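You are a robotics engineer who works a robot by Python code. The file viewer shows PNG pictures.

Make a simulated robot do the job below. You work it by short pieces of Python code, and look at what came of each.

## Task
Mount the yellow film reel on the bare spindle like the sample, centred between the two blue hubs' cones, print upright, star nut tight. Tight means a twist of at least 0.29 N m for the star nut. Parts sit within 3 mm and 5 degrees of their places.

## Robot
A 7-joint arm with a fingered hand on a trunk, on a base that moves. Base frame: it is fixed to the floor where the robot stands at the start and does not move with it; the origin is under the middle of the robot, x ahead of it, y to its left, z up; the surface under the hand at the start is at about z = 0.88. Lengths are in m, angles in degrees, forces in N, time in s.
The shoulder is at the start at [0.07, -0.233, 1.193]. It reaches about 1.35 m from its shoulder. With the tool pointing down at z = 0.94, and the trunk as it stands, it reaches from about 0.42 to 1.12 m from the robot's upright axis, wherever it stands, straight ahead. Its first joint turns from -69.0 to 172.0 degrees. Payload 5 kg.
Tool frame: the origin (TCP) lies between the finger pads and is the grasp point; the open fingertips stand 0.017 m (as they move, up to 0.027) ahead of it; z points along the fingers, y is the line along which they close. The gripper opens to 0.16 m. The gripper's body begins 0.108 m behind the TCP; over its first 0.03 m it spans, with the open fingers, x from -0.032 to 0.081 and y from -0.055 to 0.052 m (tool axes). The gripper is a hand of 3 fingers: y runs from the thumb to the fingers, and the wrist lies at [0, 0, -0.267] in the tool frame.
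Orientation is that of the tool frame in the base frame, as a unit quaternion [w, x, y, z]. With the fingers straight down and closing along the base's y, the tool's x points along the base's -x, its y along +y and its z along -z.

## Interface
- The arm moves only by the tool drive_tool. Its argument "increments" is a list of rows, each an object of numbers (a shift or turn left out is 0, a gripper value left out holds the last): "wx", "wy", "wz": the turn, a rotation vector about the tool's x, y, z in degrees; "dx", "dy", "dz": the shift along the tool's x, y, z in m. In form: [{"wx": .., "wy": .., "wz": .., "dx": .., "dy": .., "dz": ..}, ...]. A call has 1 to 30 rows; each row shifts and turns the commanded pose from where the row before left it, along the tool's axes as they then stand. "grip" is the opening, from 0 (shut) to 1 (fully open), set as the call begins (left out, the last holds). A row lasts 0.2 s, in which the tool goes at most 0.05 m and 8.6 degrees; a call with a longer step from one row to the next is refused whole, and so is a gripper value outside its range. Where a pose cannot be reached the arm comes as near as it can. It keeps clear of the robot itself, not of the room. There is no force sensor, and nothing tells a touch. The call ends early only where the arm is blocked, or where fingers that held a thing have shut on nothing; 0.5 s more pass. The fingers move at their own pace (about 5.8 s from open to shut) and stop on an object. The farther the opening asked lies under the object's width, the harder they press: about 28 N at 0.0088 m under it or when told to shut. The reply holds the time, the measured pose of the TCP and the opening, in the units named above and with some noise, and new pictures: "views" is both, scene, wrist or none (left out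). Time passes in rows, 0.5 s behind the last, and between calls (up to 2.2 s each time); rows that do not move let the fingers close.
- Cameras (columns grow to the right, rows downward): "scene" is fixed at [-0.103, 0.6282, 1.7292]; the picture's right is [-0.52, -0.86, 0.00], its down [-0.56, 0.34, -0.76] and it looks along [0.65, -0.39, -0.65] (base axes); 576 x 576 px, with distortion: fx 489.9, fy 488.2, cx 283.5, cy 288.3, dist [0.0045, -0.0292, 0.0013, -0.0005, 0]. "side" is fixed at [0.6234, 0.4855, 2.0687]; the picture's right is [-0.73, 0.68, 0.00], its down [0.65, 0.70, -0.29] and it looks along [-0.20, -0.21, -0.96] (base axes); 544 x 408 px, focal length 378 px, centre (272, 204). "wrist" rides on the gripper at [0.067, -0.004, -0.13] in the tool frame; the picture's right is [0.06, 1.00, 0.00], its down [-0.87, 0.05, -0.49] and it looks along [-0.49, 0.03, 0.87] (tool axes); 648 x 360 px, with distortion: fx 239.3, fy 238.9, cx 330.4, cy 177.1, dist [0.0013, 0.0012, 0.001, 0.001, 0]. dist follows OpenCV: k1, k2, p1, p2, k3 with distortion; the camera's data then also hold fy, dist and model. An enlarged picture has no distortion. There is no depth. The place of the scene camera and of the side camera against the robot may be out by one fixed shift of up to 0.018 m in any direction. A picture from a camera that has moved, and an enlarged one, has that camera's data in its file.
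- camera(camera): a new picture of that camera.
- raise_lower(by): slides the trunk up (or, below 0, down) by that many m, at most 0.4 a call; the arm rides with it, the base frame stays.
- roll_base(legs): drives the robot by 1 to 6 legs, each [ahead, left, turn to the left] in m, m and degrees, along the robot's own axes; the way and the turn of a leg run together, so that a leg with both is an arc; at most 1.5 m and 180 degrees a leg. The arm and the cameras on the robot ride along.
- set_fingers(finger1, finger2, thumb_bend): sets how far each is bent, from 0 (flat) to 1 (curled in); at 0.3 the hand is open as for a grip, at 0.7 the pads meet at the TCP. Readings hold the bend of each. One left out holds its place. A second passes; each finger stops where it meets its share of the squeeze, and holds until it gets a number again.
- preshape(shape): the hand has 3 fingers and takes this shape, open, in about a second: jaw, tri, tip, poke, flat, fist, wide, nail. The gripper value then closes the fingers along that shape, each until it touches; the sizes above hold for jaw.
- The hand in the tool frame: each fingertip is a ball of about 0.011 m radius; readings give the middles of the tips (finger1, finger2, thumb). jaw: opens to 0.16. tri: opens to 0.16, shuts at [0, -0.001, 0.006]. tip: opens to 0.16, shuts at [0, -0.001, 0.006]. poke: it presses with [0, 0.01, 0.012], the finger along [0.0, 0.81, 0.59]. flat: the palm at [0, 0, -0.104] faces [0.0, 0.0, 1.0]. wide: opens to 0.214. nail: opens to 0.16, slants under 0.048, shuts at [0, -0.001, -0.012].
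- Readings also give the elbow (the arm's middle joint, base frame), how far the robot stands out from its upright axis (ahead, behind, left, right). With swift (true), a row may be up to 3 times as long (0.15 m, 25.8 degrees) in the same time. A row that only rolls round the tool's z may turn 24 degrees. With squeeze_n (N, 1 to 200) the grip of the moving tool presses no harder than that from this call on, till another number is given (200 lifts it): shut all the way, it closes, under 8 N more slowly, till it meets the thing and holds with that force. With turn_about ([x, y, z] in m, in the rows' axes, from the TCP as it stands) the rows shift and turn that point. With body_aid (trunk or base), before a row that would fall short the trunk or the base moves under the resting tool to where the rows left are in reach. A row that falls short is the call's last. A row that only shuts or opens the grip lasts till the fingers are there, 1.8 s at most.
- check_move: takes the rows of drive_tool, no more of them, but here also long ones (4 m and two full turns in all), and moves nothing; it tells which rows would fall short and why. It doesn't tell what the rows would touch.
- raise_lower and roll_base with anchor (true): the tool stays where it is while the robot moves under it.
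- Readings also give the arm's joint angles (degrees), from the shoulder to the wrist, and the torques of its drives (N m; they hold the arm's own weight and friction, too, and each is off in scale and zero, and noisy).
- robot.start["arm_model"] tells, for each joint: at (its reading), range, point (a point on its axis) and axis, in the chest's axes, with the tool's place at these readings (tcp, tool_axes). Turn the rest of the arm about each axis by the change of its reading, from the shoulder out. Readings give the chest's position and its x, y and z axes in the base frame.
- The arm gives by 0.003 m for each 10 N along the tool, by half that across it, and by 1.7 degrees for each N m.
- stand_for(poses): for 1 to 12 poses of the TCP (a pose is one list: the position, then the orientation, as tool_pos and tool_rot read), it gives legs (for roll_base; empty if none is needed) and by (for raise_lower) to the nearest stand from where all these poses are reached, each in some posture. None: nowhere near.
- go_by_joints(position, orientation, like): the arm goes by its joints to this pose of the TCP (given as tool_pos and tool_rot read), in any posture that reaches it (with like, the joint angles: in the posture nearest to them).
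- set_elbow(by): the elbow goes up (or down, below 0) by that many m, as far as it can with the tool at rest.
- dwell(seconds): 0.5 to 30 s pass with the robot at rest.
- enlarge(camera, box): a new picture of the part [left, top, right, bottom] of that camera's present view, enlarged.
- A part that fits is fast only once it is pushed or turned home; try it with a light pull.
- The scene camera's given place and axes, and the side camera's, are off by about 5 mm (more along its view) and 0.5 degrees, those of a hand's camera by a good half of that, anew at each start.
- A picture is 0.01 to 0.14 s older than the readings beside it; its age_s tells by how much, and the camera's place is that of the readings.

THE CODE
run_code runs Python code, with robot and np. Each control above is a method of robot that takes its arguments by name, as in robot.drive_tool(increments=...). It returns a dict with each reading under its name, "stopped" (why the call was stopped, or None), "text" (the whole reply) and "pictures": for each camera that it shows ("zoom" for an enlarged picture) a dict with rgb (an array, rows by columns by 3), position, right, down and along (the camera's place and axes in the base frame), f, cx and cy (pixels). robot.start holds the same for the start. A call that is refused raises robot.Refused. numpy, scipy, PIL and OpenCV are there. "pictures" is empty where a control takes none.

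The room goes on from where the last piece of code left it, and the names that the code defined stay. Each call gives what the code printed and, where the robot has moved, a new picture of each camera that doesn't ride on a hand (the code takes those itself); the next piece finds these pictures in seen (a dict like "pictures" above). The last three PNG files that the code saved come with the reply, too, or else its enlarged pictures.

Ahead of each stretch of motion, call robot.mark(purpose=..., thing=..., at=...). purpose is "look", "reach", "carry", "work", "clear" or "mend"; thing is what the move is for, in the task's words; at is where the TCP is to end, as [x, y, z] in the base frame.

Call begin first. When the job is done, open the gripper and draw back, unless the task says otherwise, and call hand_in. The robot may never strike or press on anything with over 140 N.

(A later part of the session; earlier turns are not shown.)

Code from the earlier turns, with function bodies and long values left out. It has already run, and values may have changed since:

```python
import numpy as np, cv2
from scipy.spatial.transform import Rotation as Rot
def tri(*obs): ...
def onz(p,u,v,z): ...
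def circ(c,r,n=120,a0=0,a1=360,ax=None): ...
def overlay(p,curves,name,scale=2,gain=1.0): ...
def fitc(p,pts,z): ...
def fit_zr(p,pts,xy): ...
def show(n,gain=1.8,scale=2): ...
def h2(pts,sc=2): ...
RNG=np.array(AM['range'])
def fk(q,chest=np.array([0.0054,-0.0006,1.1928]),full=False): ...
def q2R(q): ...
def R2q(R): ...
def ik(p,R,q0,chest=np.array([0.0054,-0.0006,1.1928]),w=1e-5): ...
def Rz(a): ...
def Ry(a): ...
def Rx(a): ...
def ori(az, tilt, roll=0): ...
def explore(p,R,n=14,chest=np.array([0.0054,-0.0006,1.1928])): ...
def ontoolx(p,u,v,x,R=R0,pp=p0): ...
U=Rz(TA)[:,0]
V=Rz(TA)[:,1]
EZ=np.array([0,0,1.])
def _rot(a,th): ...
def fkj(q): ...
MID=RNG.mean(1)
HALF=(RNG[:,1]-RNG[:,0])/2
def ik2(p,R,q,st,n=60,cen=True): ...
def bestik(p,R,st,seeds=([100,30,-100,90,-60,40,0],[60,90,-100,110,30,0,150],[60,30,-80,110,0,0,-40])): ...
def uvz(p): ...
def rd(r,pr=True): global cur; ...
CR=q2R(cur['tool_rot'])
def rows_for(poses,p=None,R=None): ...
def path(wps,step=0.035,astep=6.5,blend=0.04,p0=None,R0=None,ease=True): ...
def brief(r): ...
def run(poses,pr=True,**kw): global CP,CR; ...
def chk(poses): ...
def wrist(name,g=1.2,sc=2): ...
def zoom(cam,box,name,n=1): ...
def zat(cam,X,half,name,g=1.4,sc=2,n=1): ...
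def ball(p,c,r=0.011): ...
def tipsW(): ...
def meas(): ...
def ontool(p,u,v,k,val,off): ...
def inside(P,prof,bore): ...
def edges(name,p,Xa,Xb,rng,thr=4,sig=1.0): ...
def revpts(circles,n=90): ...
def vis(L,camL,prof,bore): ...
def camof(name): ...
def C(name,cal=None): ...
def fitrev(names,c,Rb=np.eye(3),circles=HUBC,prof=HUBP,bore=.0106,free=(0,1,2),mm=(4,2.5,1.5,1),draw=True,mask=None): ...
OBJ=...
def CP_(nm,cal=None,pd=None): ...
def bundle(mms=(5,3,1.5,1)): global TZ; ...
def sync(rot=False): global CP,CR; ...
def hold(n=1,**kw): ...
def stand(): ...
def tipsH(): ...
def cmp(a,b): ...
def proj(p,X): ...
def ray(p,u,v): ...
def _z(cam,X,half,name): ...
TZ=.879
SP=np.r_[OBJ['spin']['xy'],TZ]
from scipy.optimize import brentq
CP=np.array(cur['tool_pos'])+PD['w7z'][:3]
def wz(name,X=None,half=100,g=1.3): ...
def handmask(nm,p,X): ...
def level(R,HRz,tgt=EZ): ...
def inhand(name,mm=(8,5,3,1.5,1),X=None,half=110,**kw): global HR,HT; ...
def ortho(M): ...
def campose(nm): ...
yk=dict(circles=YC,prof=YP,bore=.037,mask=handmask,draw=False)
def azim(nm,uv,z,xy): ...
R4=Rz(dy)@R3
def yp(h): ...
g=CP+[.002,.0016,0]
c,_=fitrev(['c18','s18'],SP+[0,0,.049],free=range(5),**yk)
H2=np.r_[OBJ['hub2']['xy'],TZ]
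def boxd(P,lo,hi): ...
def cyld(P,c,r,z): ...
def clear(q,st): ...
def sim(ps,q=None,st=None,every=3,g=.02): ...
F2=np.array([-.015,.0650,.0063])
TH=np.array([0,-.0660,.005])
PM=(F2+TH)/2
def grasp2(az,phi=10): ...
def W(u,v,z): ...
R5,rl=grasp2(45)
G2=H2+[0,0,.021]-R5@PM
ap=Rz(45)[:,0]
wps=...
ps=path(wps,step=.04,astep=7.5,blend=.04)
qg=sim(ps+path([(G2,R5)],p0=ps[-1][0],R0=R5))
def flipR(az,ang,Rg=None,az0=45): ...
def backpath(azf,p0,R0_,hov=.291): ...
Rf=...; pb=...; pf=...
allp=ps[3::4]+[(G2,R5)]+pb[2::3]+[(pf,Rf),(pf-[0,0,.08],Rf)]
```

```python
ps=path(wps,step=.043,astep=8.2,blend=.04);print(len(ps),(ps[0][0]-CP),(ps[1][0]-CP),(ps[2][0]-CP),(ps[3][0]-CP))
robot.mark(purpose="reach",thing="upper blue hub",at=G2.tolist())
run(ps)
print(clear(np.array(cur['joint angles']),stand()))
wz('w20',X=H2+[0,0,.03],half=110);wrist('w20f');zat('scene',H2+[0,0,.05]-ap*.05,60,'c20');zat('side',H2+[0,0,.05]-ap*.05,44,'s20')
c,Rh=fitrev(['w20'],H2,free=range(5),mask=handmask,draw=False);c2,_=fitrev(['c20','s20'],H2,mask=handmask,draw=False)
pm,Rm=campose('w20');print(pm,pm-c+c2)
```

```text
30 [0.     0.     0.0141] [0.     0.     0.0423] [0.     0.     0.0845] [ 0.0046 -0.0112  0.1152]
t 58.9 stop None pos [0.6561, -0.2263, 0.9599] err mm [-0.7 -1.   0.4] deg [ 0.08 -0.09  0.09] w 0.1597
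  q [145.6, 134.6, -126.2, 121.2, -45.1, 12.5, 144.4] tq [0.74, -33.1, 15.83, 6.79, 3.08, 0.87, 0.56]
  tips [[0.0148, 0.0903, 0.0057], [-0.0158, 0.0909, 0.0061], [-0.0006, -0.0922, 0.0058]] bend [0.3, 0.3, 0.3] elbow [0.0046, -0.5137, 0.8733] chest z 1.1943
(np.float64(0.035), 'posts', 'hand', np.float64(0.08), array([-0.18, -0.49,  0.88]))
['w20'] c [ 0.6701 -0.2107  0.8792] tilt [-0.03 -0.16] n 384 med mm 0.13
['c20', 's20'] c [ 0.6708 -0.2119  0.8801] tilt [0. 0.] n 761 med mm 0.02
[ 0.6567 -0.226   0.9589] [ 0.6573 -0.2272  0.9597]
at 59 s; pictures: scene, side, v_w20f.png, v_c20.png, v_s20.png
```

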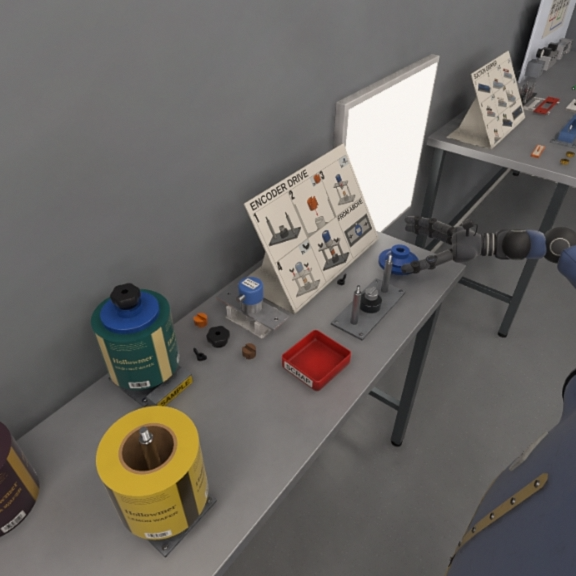

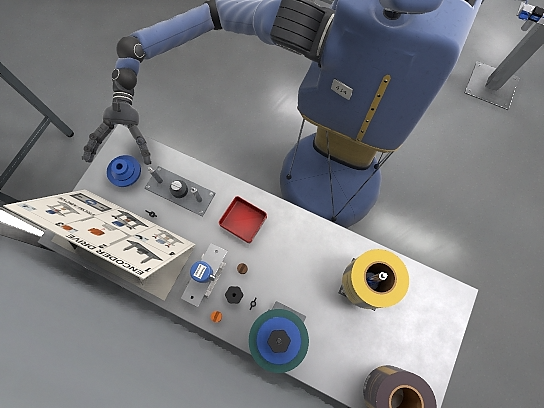

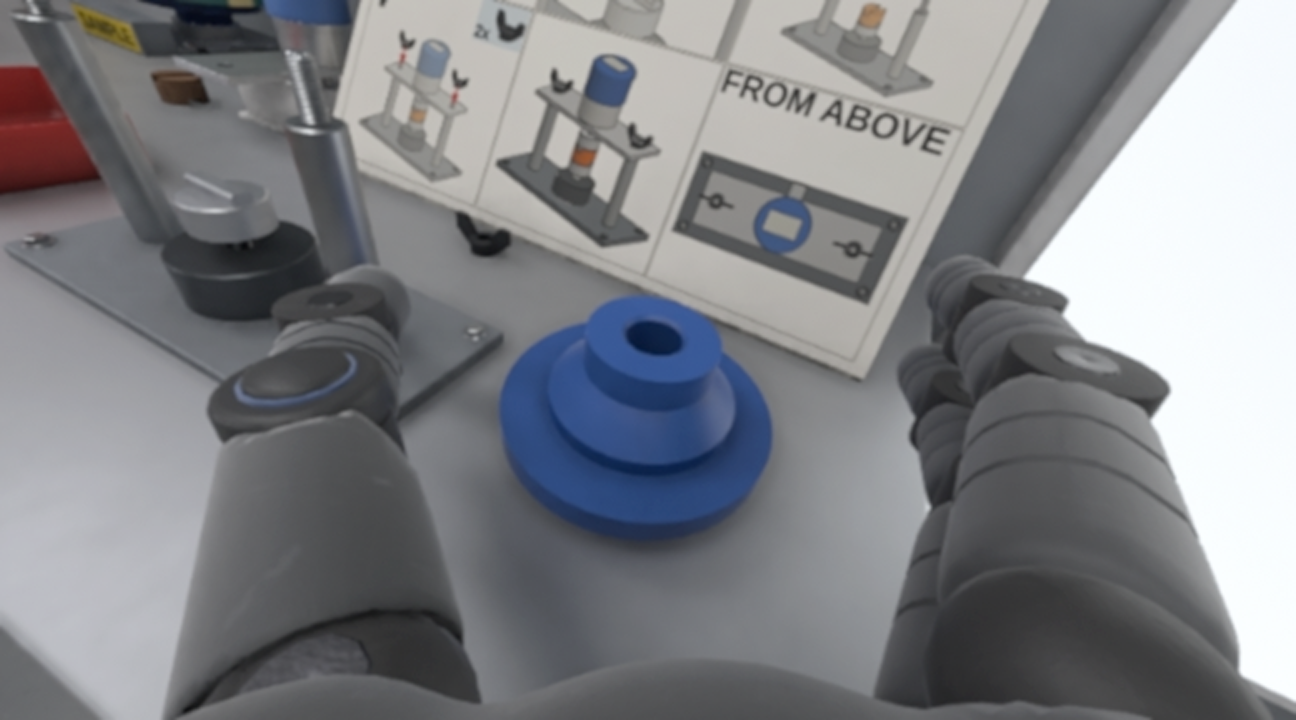

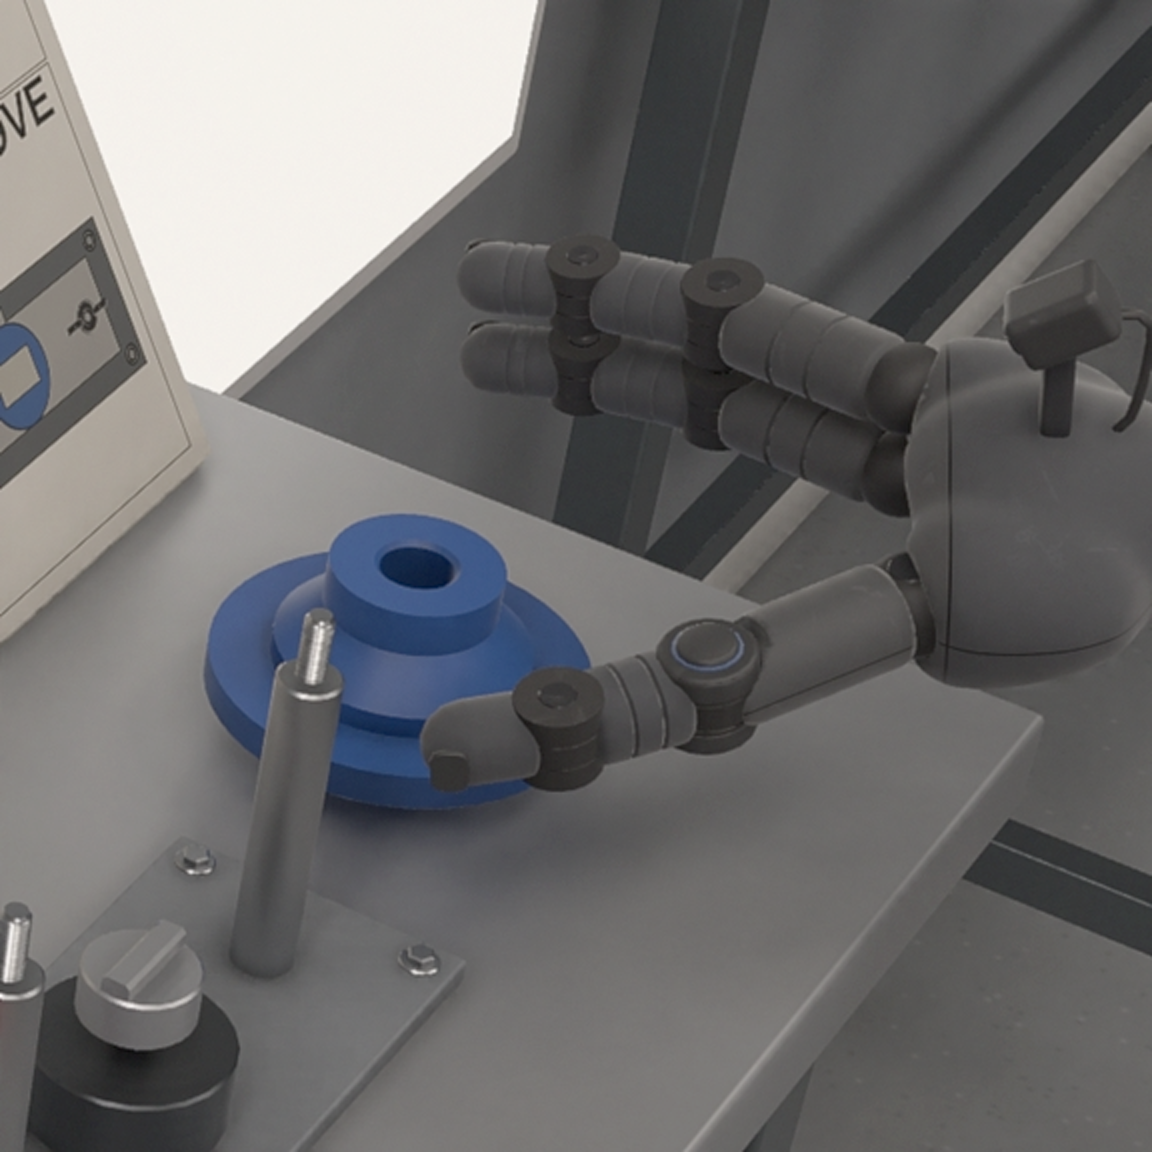

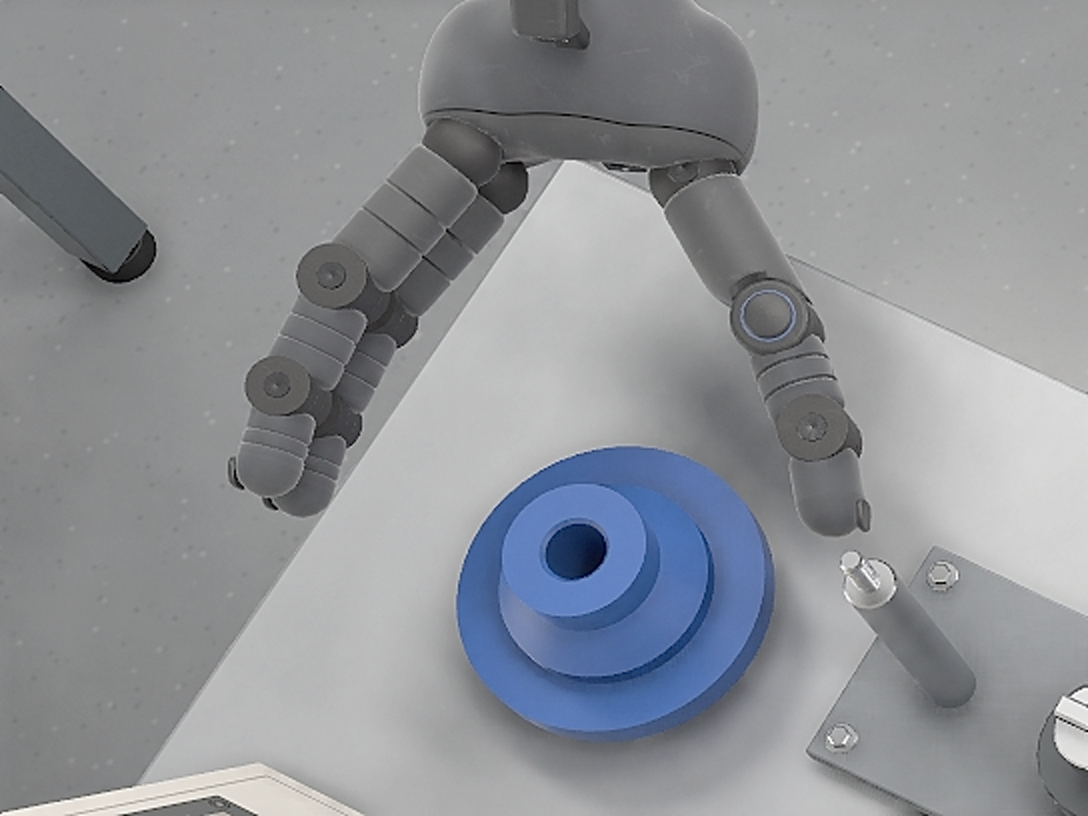

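```python
H2=c2.copy();H2[2]=TZ
G2=H2+[0,0,.021]-R5@PM
off=(pm-c+c2)-CP;print(off)
r=rd(robot.set_fingers(finger1=.2,finger2=.37,thumb_bend=.37),False);brief(r)
g=G2-off
run(path([(g+[0,0,.018],R5),(g,R5)],step=.015,blend=.008))
wz('w21',X=H2+[0,0,.03],half=110);zat('scene',H2+[0,0,.03]-ap*.02,48,'c21');zat('side',H2+[0,0,.03]-ap*.02,34,'s21')
c,Rh=fitrev(['w21'],H2,free=range(5),mask=handmask,draw=False);c2,_=fitrev(['c21','s21'],H2,mask=handmask,draw=False)
pm,Rm=campose('w21');T=pm+np.array(cur['fingertips'])@Rm.T;print(((T-c)@Rz(45)*1e3).round(1))
for n in('w21','c21','s21'):overlay(C(n),[ball(n,t+(0 if n=='w21' else c2-c),.0108) for t in T],'o_'+n,gain=1.3)
```

```text
[ 0.0005 -0.0019  0.0003]
t 60.2 stop None pos [0.6562, -0.2264, 0.9599] err mm [-0.6 -1.1  0.4] deg [ 0.08 -0.09  0.09] w 0.1772
  q [145.6, 134.6, -126.2, 121.2, -45.1, 12.5, 144.4] tq [2.14, -32.29, 14.38, 9.54, 3.02, 0.94, 0.52]
  tips [[0.0153, 0.1023, 0.0002], [-0.0154, 0.077, 0.0069], [0.0, -0.0887, 0.0025]] bend [0.2, 0.37, 0.33] elbow [0.0046, -0.5137, 0.8733] chest z 1.1943
t 61.8 stop None pos [0.6661, -0.2128, 0.9094] err mm [-0.9 -0.   0.2] deg [ 0.04 -0.01  0.11] w 0.1654
  q [143.6, 134.0, -132.6, 119.1, -38.4, 12.6, 140.7] tq [3.04, -31.92, 15.65, 10.73, 3.08, 1.02, 0.63]
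  tips [[0.0153, 0.1023, 0.0002], [-0.0151, 0.0765, 0.0071], [0.0, -0.0769, 0.0049]] bend [0.2, 0.37, 0.35] elbow [-0.0024, -0.5224, 0.8807] chest z 1.1944
['w21'] c [ 0.6681 -0.2119  0.8784] tilt [ 0.01 -0.04] n 371 med mm 0.08
['c21', 's21'] c [ 0.6707 -0.212   0.8801] tilt [0. 0.] n 805 med mm 0.06
[[  0.8 -99.5  56.1]
 [  1.7 -77.3  22.2]
 [ -1.3  76.8  20.2]]
at 62 s; pictures: scene, side, o_w21.png, o_c21.png, o_s21.png
```

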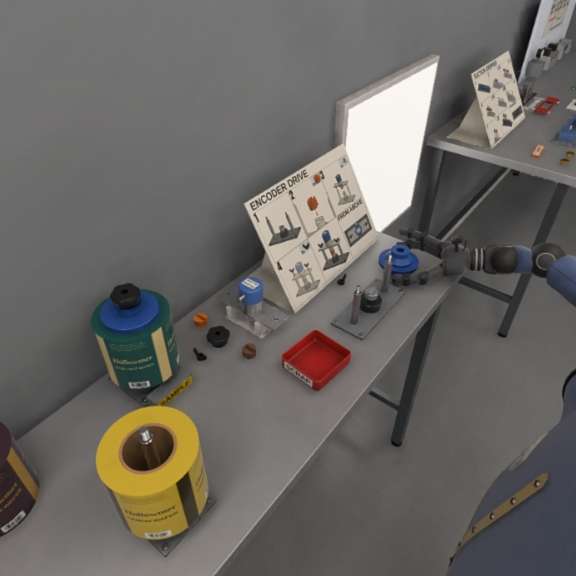

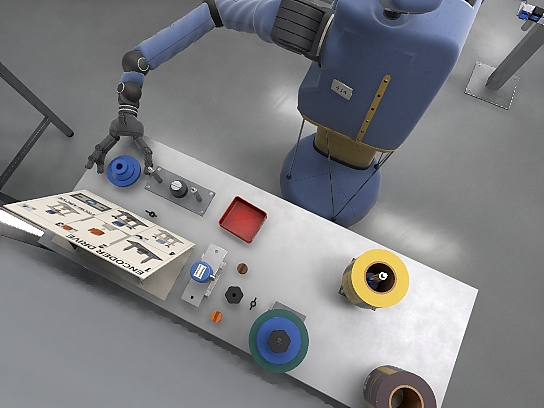

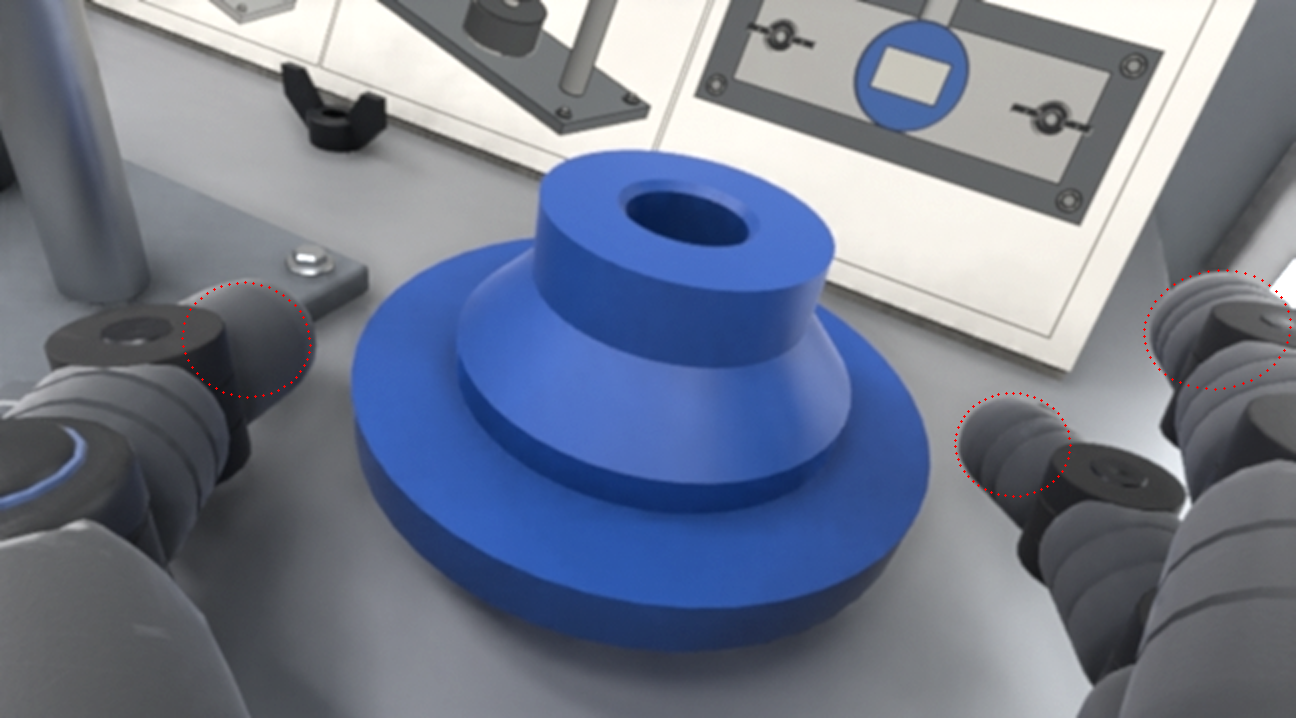

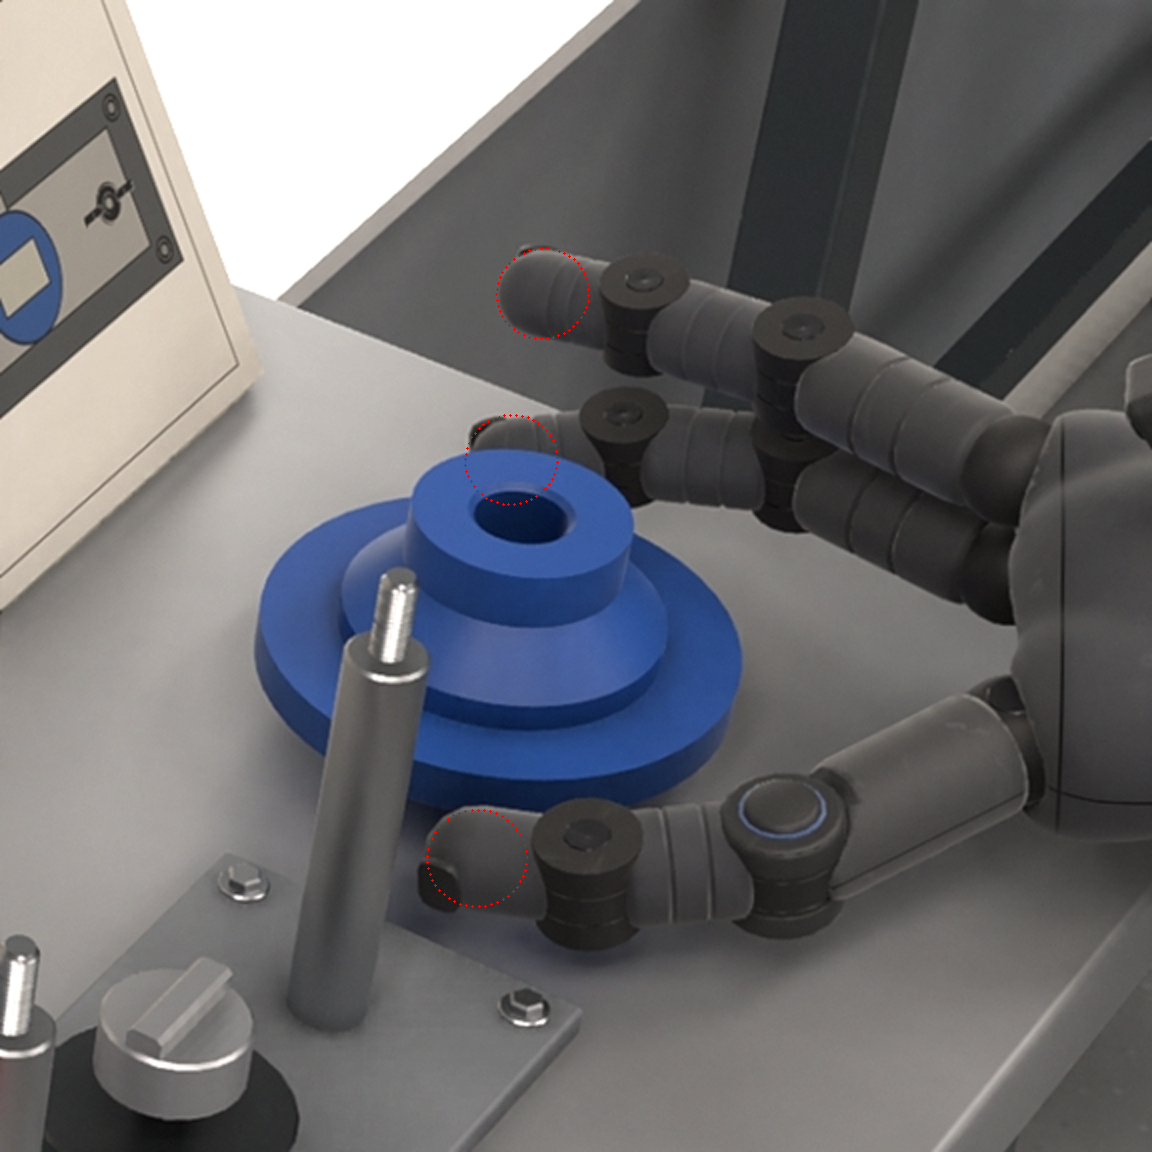

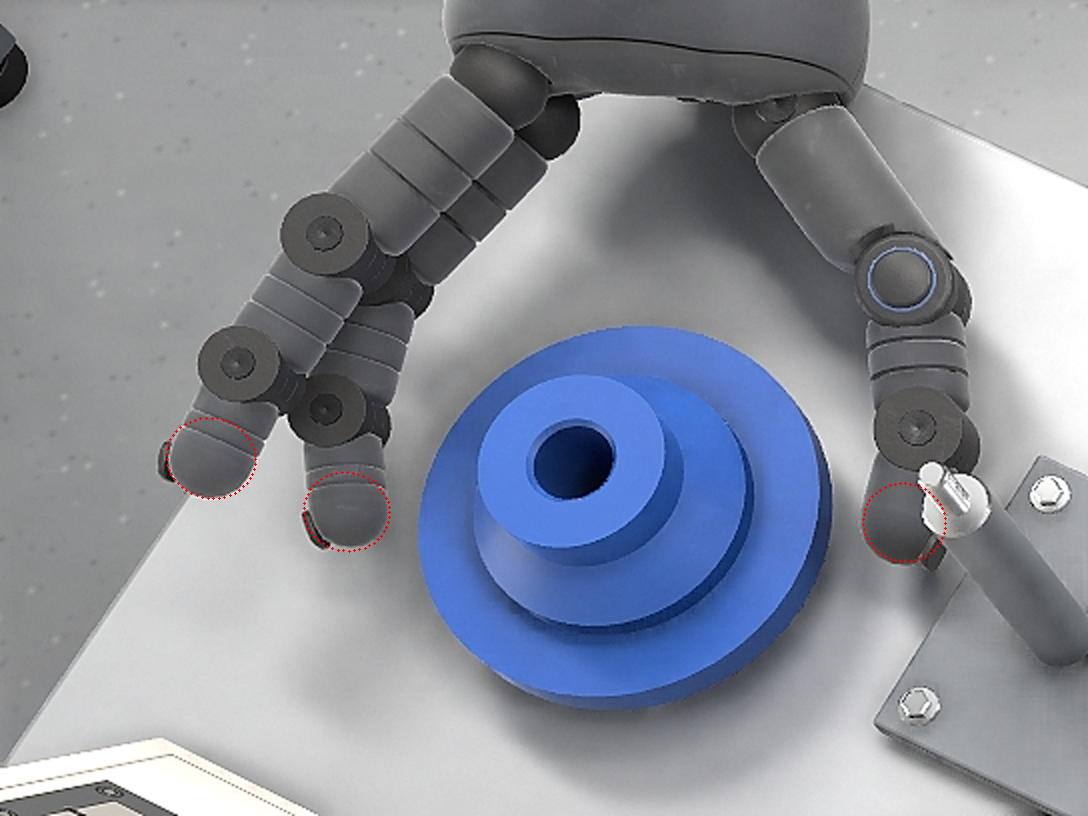

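```python
HT=Rm.T@(c-pm);HR=Rm.T@Rh
r=rd(robot.set_fingers(finger2=.58,thumb_bend=.48),False);brief(r)
inhand('w22',X=H2+[0,0,.03],draw=False);print(tipsH());zat('scene',H2+[0,0,.03]-ap*.02,48,'c22');zat('side',H2+[0,0,.03]-ap*.02,34,'s22')
```

```text
t 63.2 stop None pos [0.6657, -0.2125, 0.9097] err mm [-1.3  0.3  0.5] deg [ 0.07 -0.11 -0.06] w 0.1547
  q [143.6, 134.0, -132.6, 119.2, -38.5, 12.6, 140.6] tq [1.5, -32.14, 16.84, 7.53, 2.86, 0.98, 0.74]
  tips [[0.0153, 0.1023, 0.0002], [-0.014, 0.0575, 0.0091], [-0.0004, -0.0658, 0.0063]] bend [0.2, 0.46, 0.39] elbow [0.0, -0.5189, 0.8776] chest z 1.1943
['w22'] c [ 0.6661 -0.2096  0.8784] tilt [0.01 0.08] n 357 med mm 0.09
in hand [-28.3  -5.5   9.8] shift mm 2.7 deg 0.1 axis [-0.0004  0.0003  1.    ]
[[102.1 -44.8  56.5]
 [ 61.  -42.   21.2]
 [ 63.1 135.   21.1]]
at 63 s; pictures: scene, side, v_w22.png, v_c22.png, v_s22.png
```

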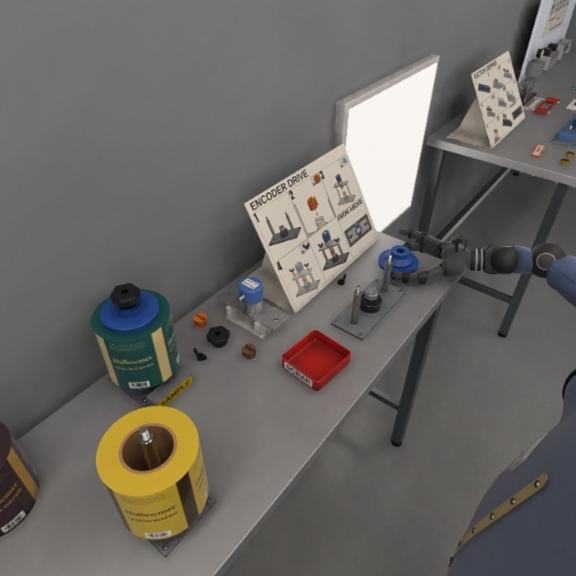

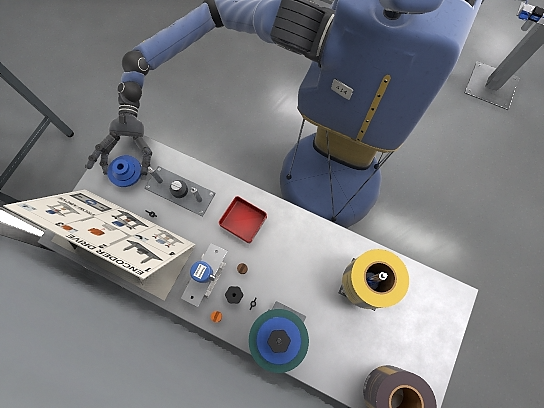

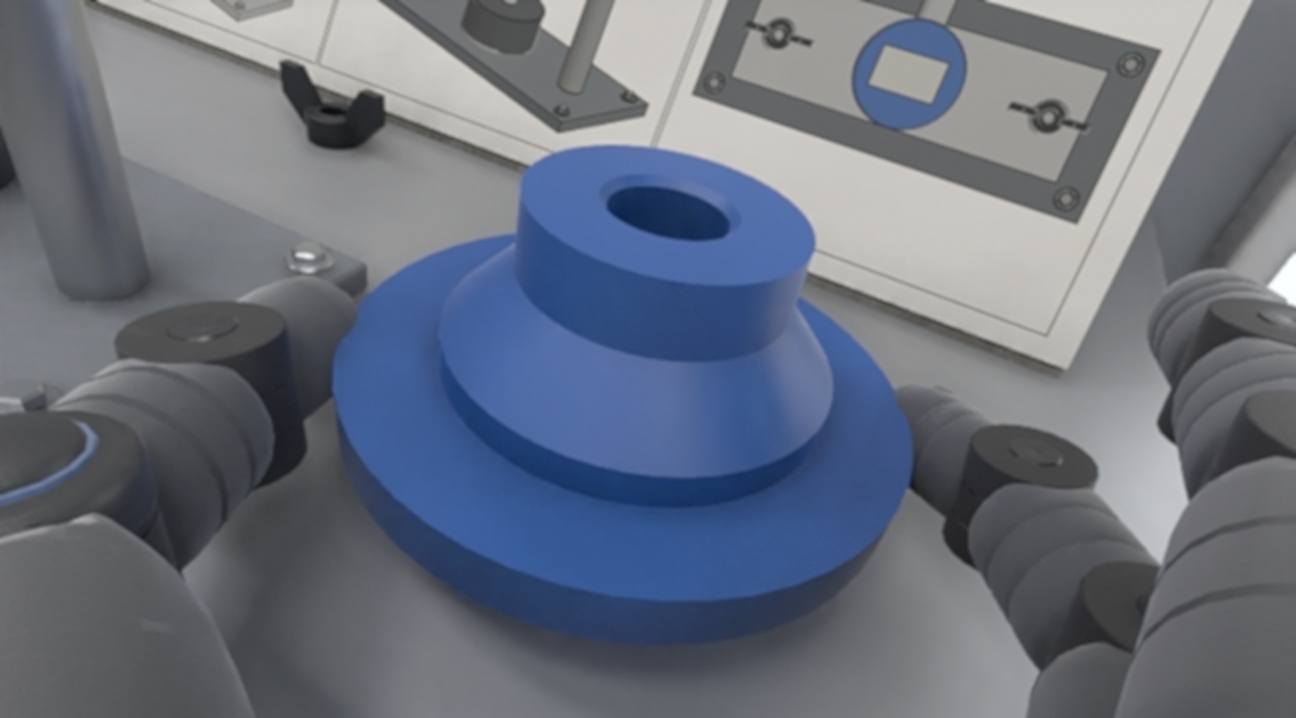

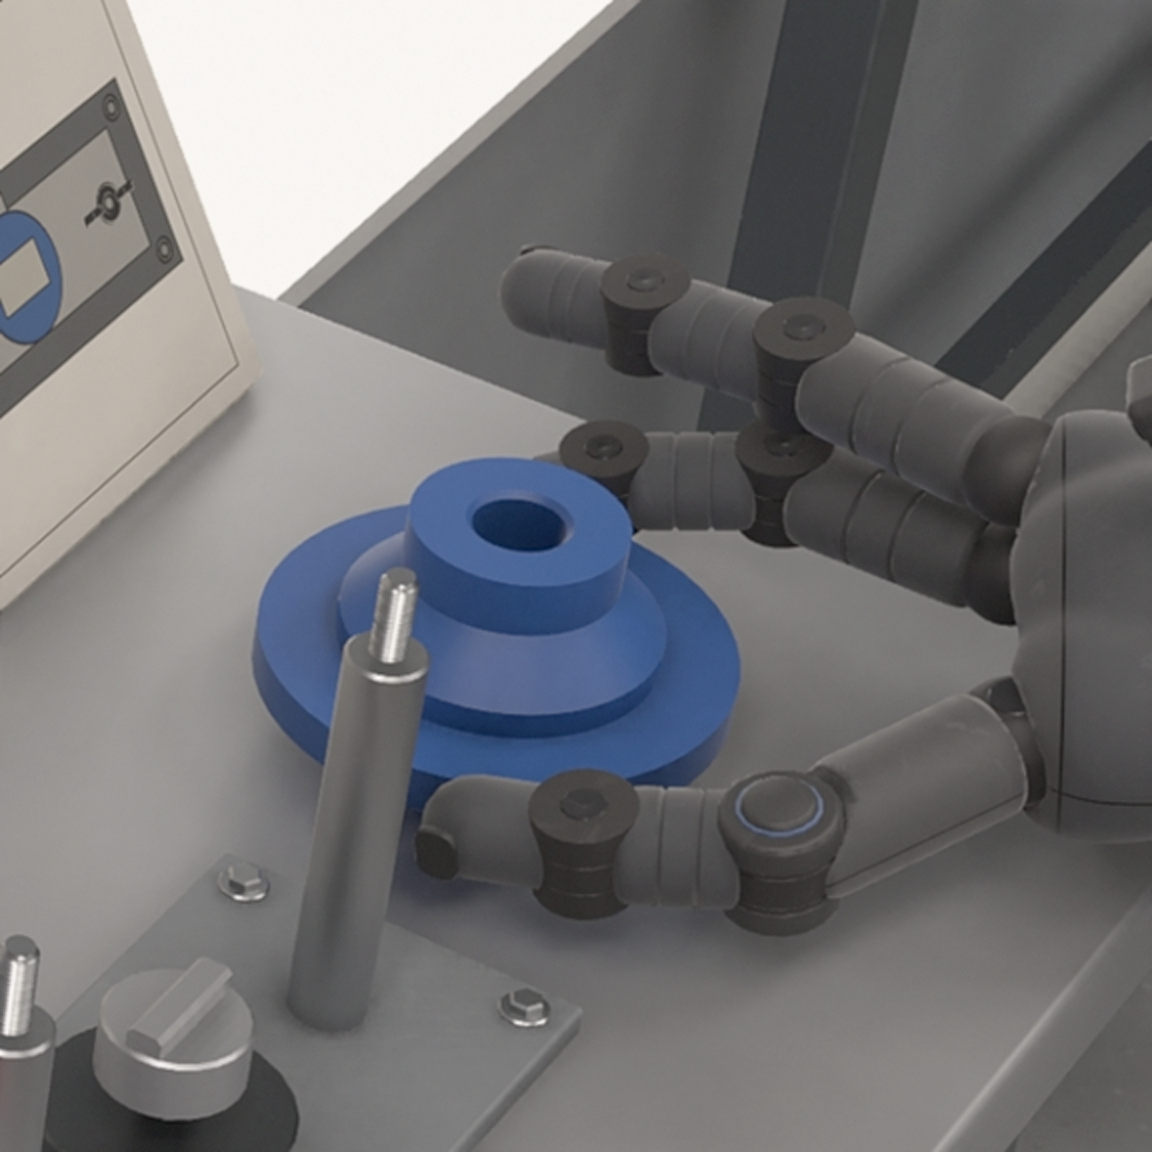

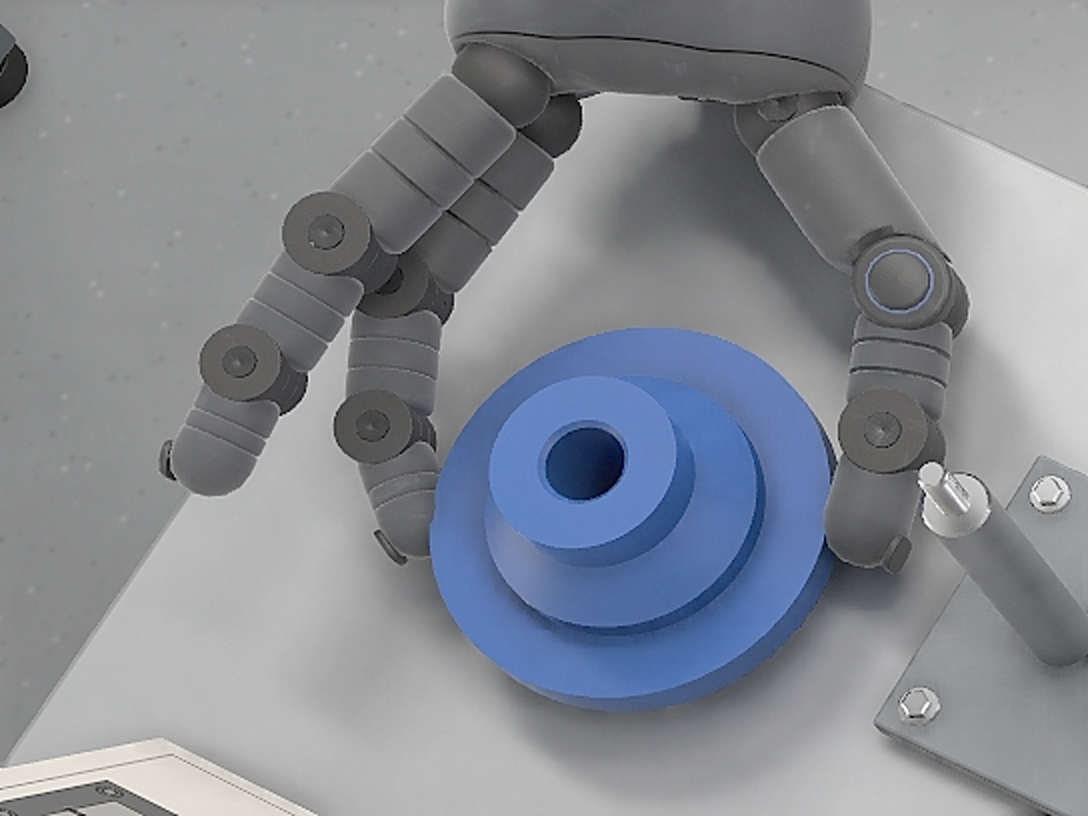

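```python
Rf=flipR(100,180)
robot.mark(purpose="carry",thing="upper blue hub",at=(SP+[0,0,.224]-Rf@HT).tolist())
run(path([(CP+[0,0,.025],R5)],step=.012))
pm,Rm=meas();d,a=inhand('w23',X=pm+Rm@[0,0,.01],draw=False);print(tipsH())
assert d<.003 and a<3
Rf=level(flipR(100,180),HR[:,2],-EZ);pf=SP+[0,0,.236+.012+.061]-Rf@HT
w=[(CP+[0,0,.05]-ap*.008,R5),(W(.52,-.43,1.12),flipR(48,10)),(W(.54,-.25,1.19),flipR(62,65)),(W(.55,0,1.2),flipR(90,140)),(W(.54,.22,1.2),Rf),(pf+[0,0,.025],Rf),(pf,Rf)]
pa=path(w[:3],step=.04,astep=7.5);pb=path(w[3:],p0=pa[-1][0],R0=pa[-1][1],step=.04,astep=7.5);chk(pa+pb)
run(pa);pm,Rm=meas();d,a=inhand('w24',X=pm+Rm@[0,0,.01],draw=False);print(tipsH())
assert d<.005 and a<5
sim(pb,every=4)
run(pb);pm,Rm=meas();d,a=inhand('w25',X=pm+Rm@[0.02,0,.01],draw=False);print(tipsH())
zat('scene',SP+[0,0,.26],62,'c25');zat('side',SP+[0,0,.27],40,'s25')
```

```text
t 64.5 stop None pos [0.6662, -0.2125, 0.9342] err mm [-0.8  0.3 -0. ] deg [ 0.04 -0.01  0.11] w 0.1545
  q [143.2, 132.8, -130.5, 120.4, -39.0, 12.1, 143.3] tq [2.54, -32.98, 19.17, 8.69, 4.13, 1.5, 0.5]
  tips [[0.0153, 0.1023, 0.0002], [-0.0156, 0.0586, 0.0093], [-0.0004, -0.0658, 0.0063]] bend [0.2, 0.45, 0.39] elbow [0.0027, -0.5279, 0.8918] chest z 1.1943
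['w23'] c [ 0.6684 -0.2085  0.9041] tilt [ 0.33 -0.24] n 352 med mm 0.1
in hand [-28.5  -4.9  10.1] shift mm 0.7 deg 0.4 axis [-0.0042 -0.0056  1.    ]
[[101.4 -44.7  56.7]
 [ 61.6 -42.2  19.9]
 [ 63.7 135.1  21.2]]
39 rows: every row is in reach
fingertips at the last pose, as now bent (base frame): [[0.253, 0.568, 1.131], [0.292, 0.576, 1.167], [0.416, 0.595, 1.166]]
t 67.8 stop None pos [0.593, -0.0428, 1.1917] err mm [-0.6 -0.9  1.7] deg [ 0.17  0.01 -0.16] w 0.1546
  q [146.3, 117.2, -119.4, 139.9, -36.2, 3.5, 109.8] tq [6.23, -32.51, 14.68, -0.45, 4.76, 0.0, 0.4]
  tips [[0.0153, 0.1023, 0.0002], [-0.0156, 0.0586, 0.0093], [-0.0004, -0.0658, 0.0063]] bend [0.2, 0.46, 0.39] elbow [0.1114, -0.5728, 0.9934] chest z 1.1932
['w24'] c [ 0.6191 -0.0507  1.1756] tilt [-0.71  0.25] n 347 med mm 0.09
in hand [-28.4  -5.   10.2] shift mm 0.1 deg 0.3 axis [-0.8006  0.4254  0.422 ]
[[101.6 -45.6  56.5]
 [ 61.8 -43.1  19.8]
 [ 63.6 134.6  21.3]]
0 [ 145.  117. -121.  140.  -33.    3.  107.] 0.0 0.092 posts hand 0.181 [-0.1  -0.58  1.  ]
4 [ 144.  112. -134.  141.  -14.    4.   77.] 0.0 0.09 posts hand 0.153 [-0.08 -0.6   1.03]
8 [ 135.   95. -141.  140.    9.    8.   48.] 0.0 0.106 posts hand 0.133 [ 0.01 -0.63  1.15]
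12 [ 120.   77. -133.  139.   23.    8.   20.] 0.0 0.11 posts wrist 0.11 [ 0.15 -0.61  1.25]
16 [ 109.   56. -124.  135.   31.    4.   -8.] 0.0 0.079 posts fore 0.079 [ 0.33 -0.52  1.28]
20 [ 102.   38. -117.  131.   32.  -10.  -14.] 0.0 0.086 reel hand 0.113 [ 0.47 -0.38  1.28]
23 [  97.   31. -115.  128.   33.  -13.  -17.] 0.0 0.032 reel hand 0.073 [ 0.5  -0.33  1.24]
t 73.6 stop None pos [0.3541, 0.5801, 1.1571] err mm [ 1.3  0.4 -1.8] deg [-0.15  0.3  -0.14] w 0.1541
  q [98.8, 31.3, -116.3, 129.6, 34.3, -14.2, -17.3] tq [43.6, -0.31, 20.04, 0.21, 4.45, 0.35, 0.5]
  tips [[0.0153, 0.1023, 0.0002], [-0.0156, 0.0586, 0.0093], [-0.0006, -0.0642, 0.0059]] bend [0.2, 0.45, 0.39] elbow [0.5874, -0.1241, 1.255] chest z 1.1912
['w25'] c [0.3556 0.5832 1.1842] tilt [0.6  0.21] n 338 med mm 0.11
in hand [-28.2  -4.4   9.8] shift mm 0.7 deg 0.6 axis [-0.0083  0.0154 -0.9998]
[[101.  -45.7  56.4]
 [ 61.2 -43.   19.6]
 [ 62.6 134.9  20.9]]
at 74 s; pictures: scene, side, v_w25.png, v_c25.png, v_s25.png
```

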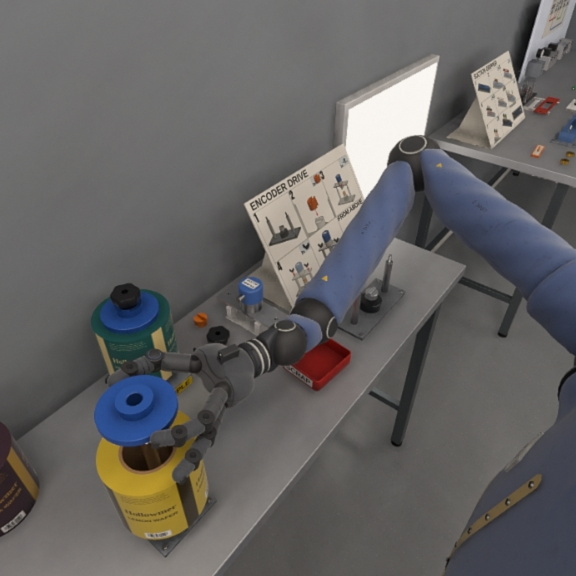

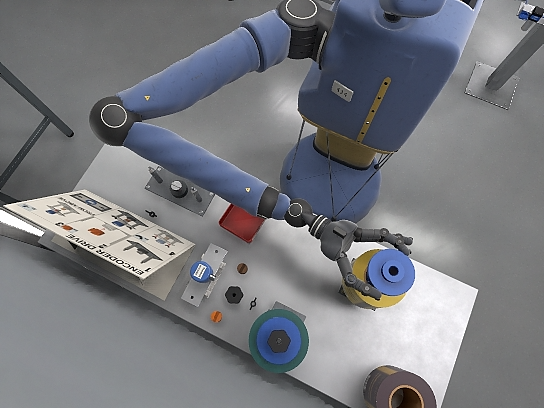

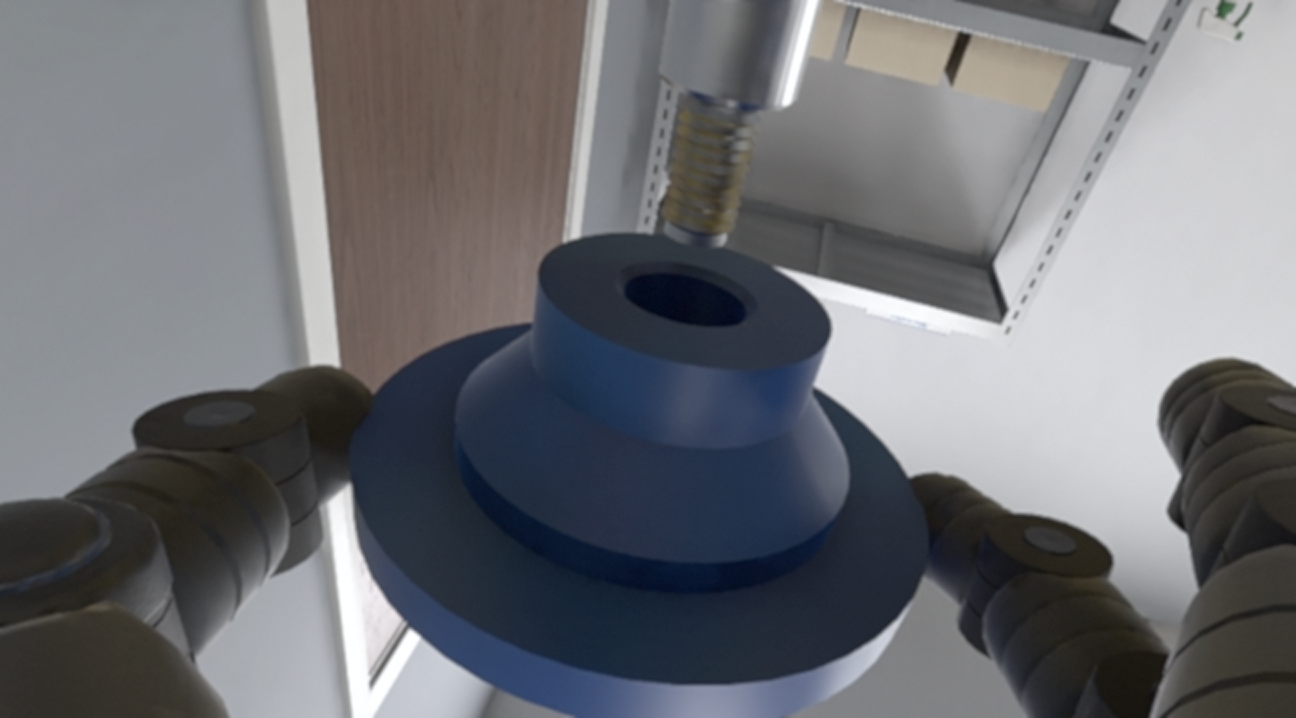

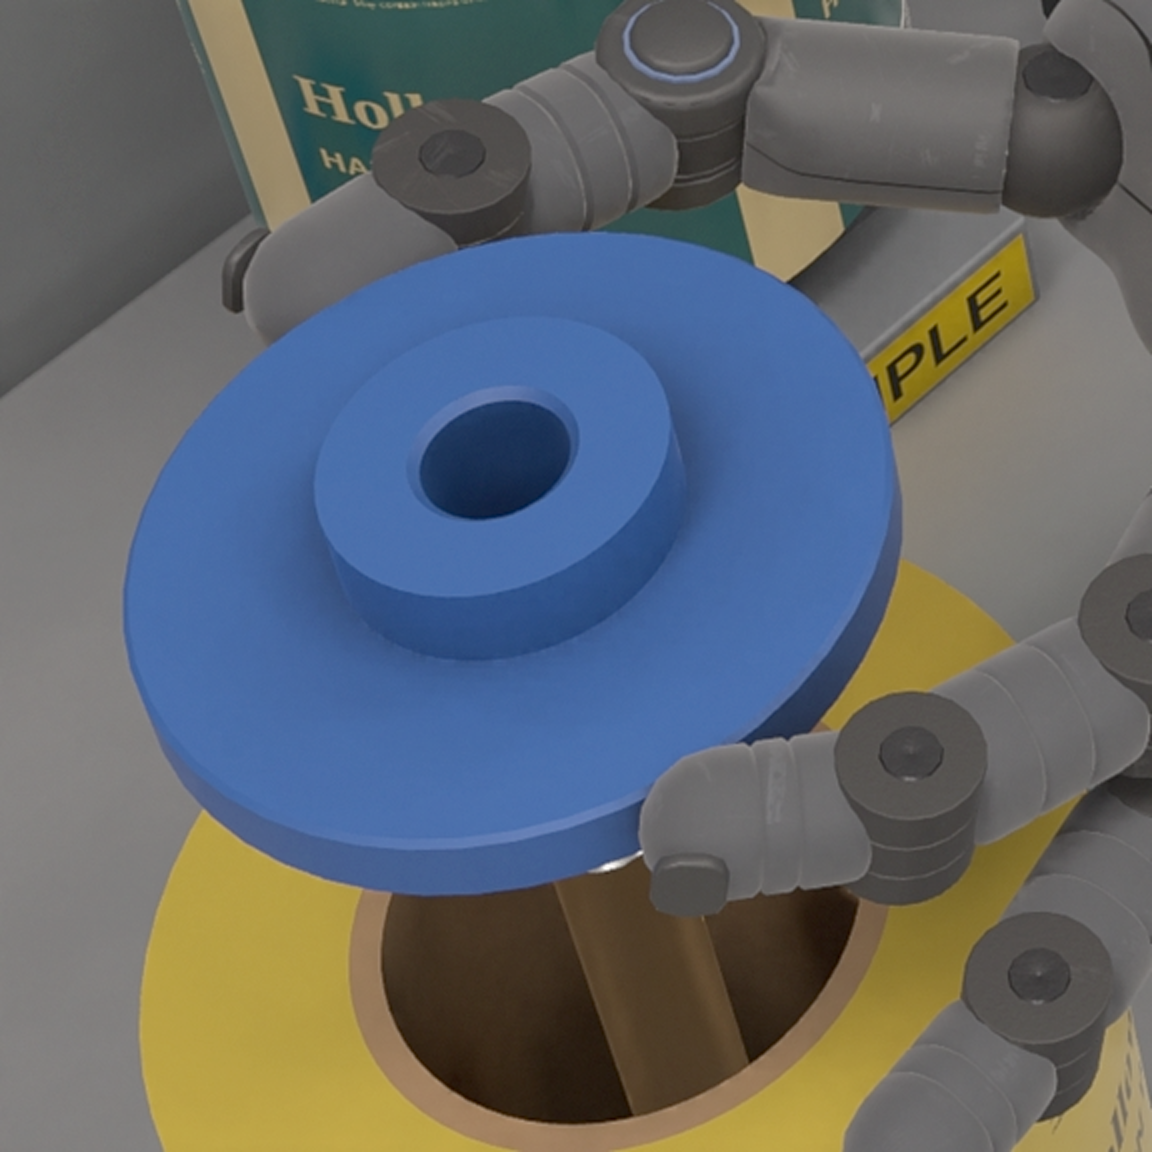

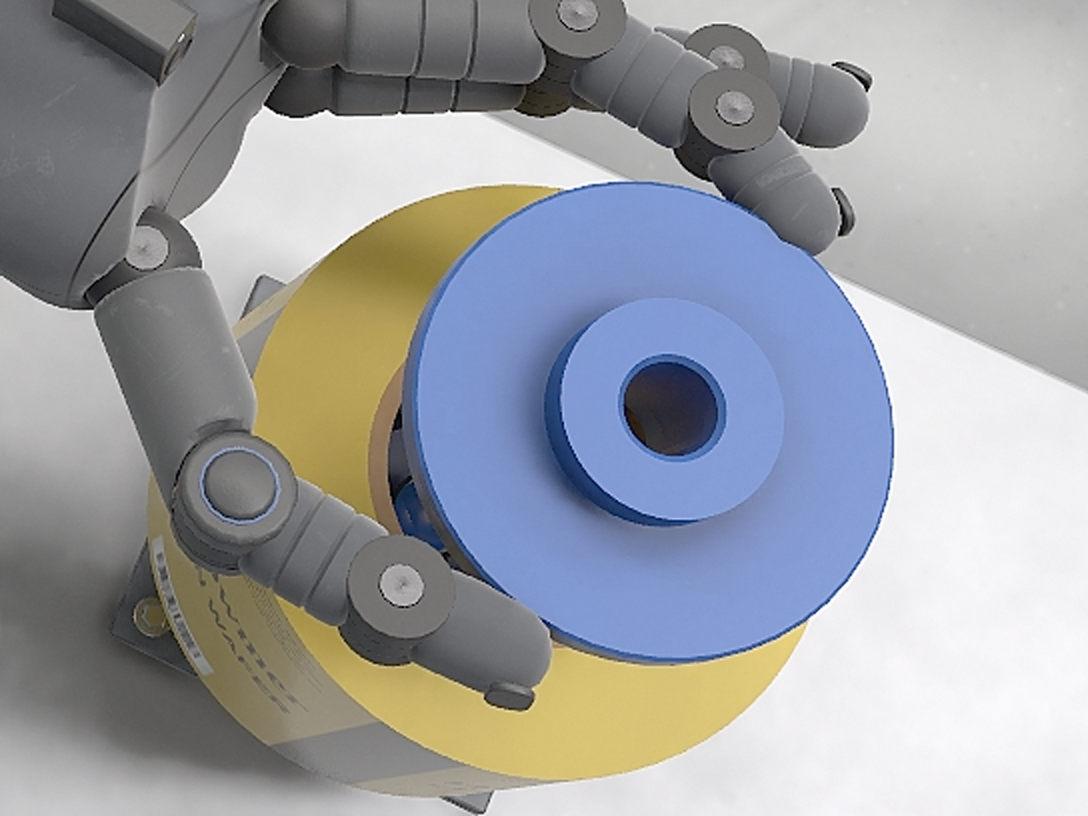

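```python
HUBC2=[(0,.025),(.0015,.0106),(.015,.025),(.0155,.0549),(.0268,.055)]
pm,Rm=campose('w25');c,Rh=fitrev(['c25','s25'],pm+Rm@HT,Rm@HR,circles=HUBC2,free=range(5),mask=handmask,draw=False)
print('top',(c-SP)*1e3,'nose',(c+Rh@[0,0,.061]-SP)*1e3,Rh[:,2])
dR=level(np.eye(3),Rh[:,2],-EZ);Rn=dR@CR
off=c-(CP+CR@HT);print(off)
def hp(h):return SP+[0,0,h]-Rn@HT-off
e0=np.array(cur['tool_pos'])-CP
run(path([(hp(.296),Rn),(hp(.247),Rn)],step=.009,blend=.003))
pm,Rm=meas();zat('scene',SP+[0,0,.22],62,'c26');zat('side',SP+[0,0,.23],40,'s26');wrist('w26')
c,Rh=fitrev(['c26','s26'],SP+[0,0,.247],Rx(180),circles=HUBC2,free=range(5),mask=handmask,draw=False);print('top',(c-SP)*1e3)
```

```text
['c25', 's25'] c [0.3534 0.5835 1.1871] tilt [-0.09  0.11] n 642 med mm 0.07
top [ -0.1247  -1.1333 306.9865] nose [ -0.7476  -0.2927 245.9955] [-0.0102  0.0138 -0.9999]
[ 0.0003 -0.0008 -0.0017]
t 75.8 stop None pos [0.354, 0.5799, 1.098] err mm [ 0.7 -0.5 -1. ] deg [ 0.3  -0.02  0.04] w 0.1541
  q [94.0, 30.4, -118.9, 128.0, 36.7, -11.8, -23.2] tq [43.92, -0.62, 19.19, 2.53, 4.24, 0.84, 0.7]
  tips [[0.0153, 0.1023, 0.0002], [-0.0156, 0.0586, 0.0093], [-0.0006, -0.0642, 0.0059]] bend [0.2, 0.45, 0.39] elbow [0.593, -0.1153, 1.2128] chest z 1.1929
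['c26', 's26'] c [0.3528 0.5845 1.1275] tilt [ 0.17 -0.25] n 650 med mm 0.07
top [ -0.7438  -0.1337 247.3773]
at 76 s; pictures: scene, side, v_c26.png, v_s26.png, v_w26.png
```

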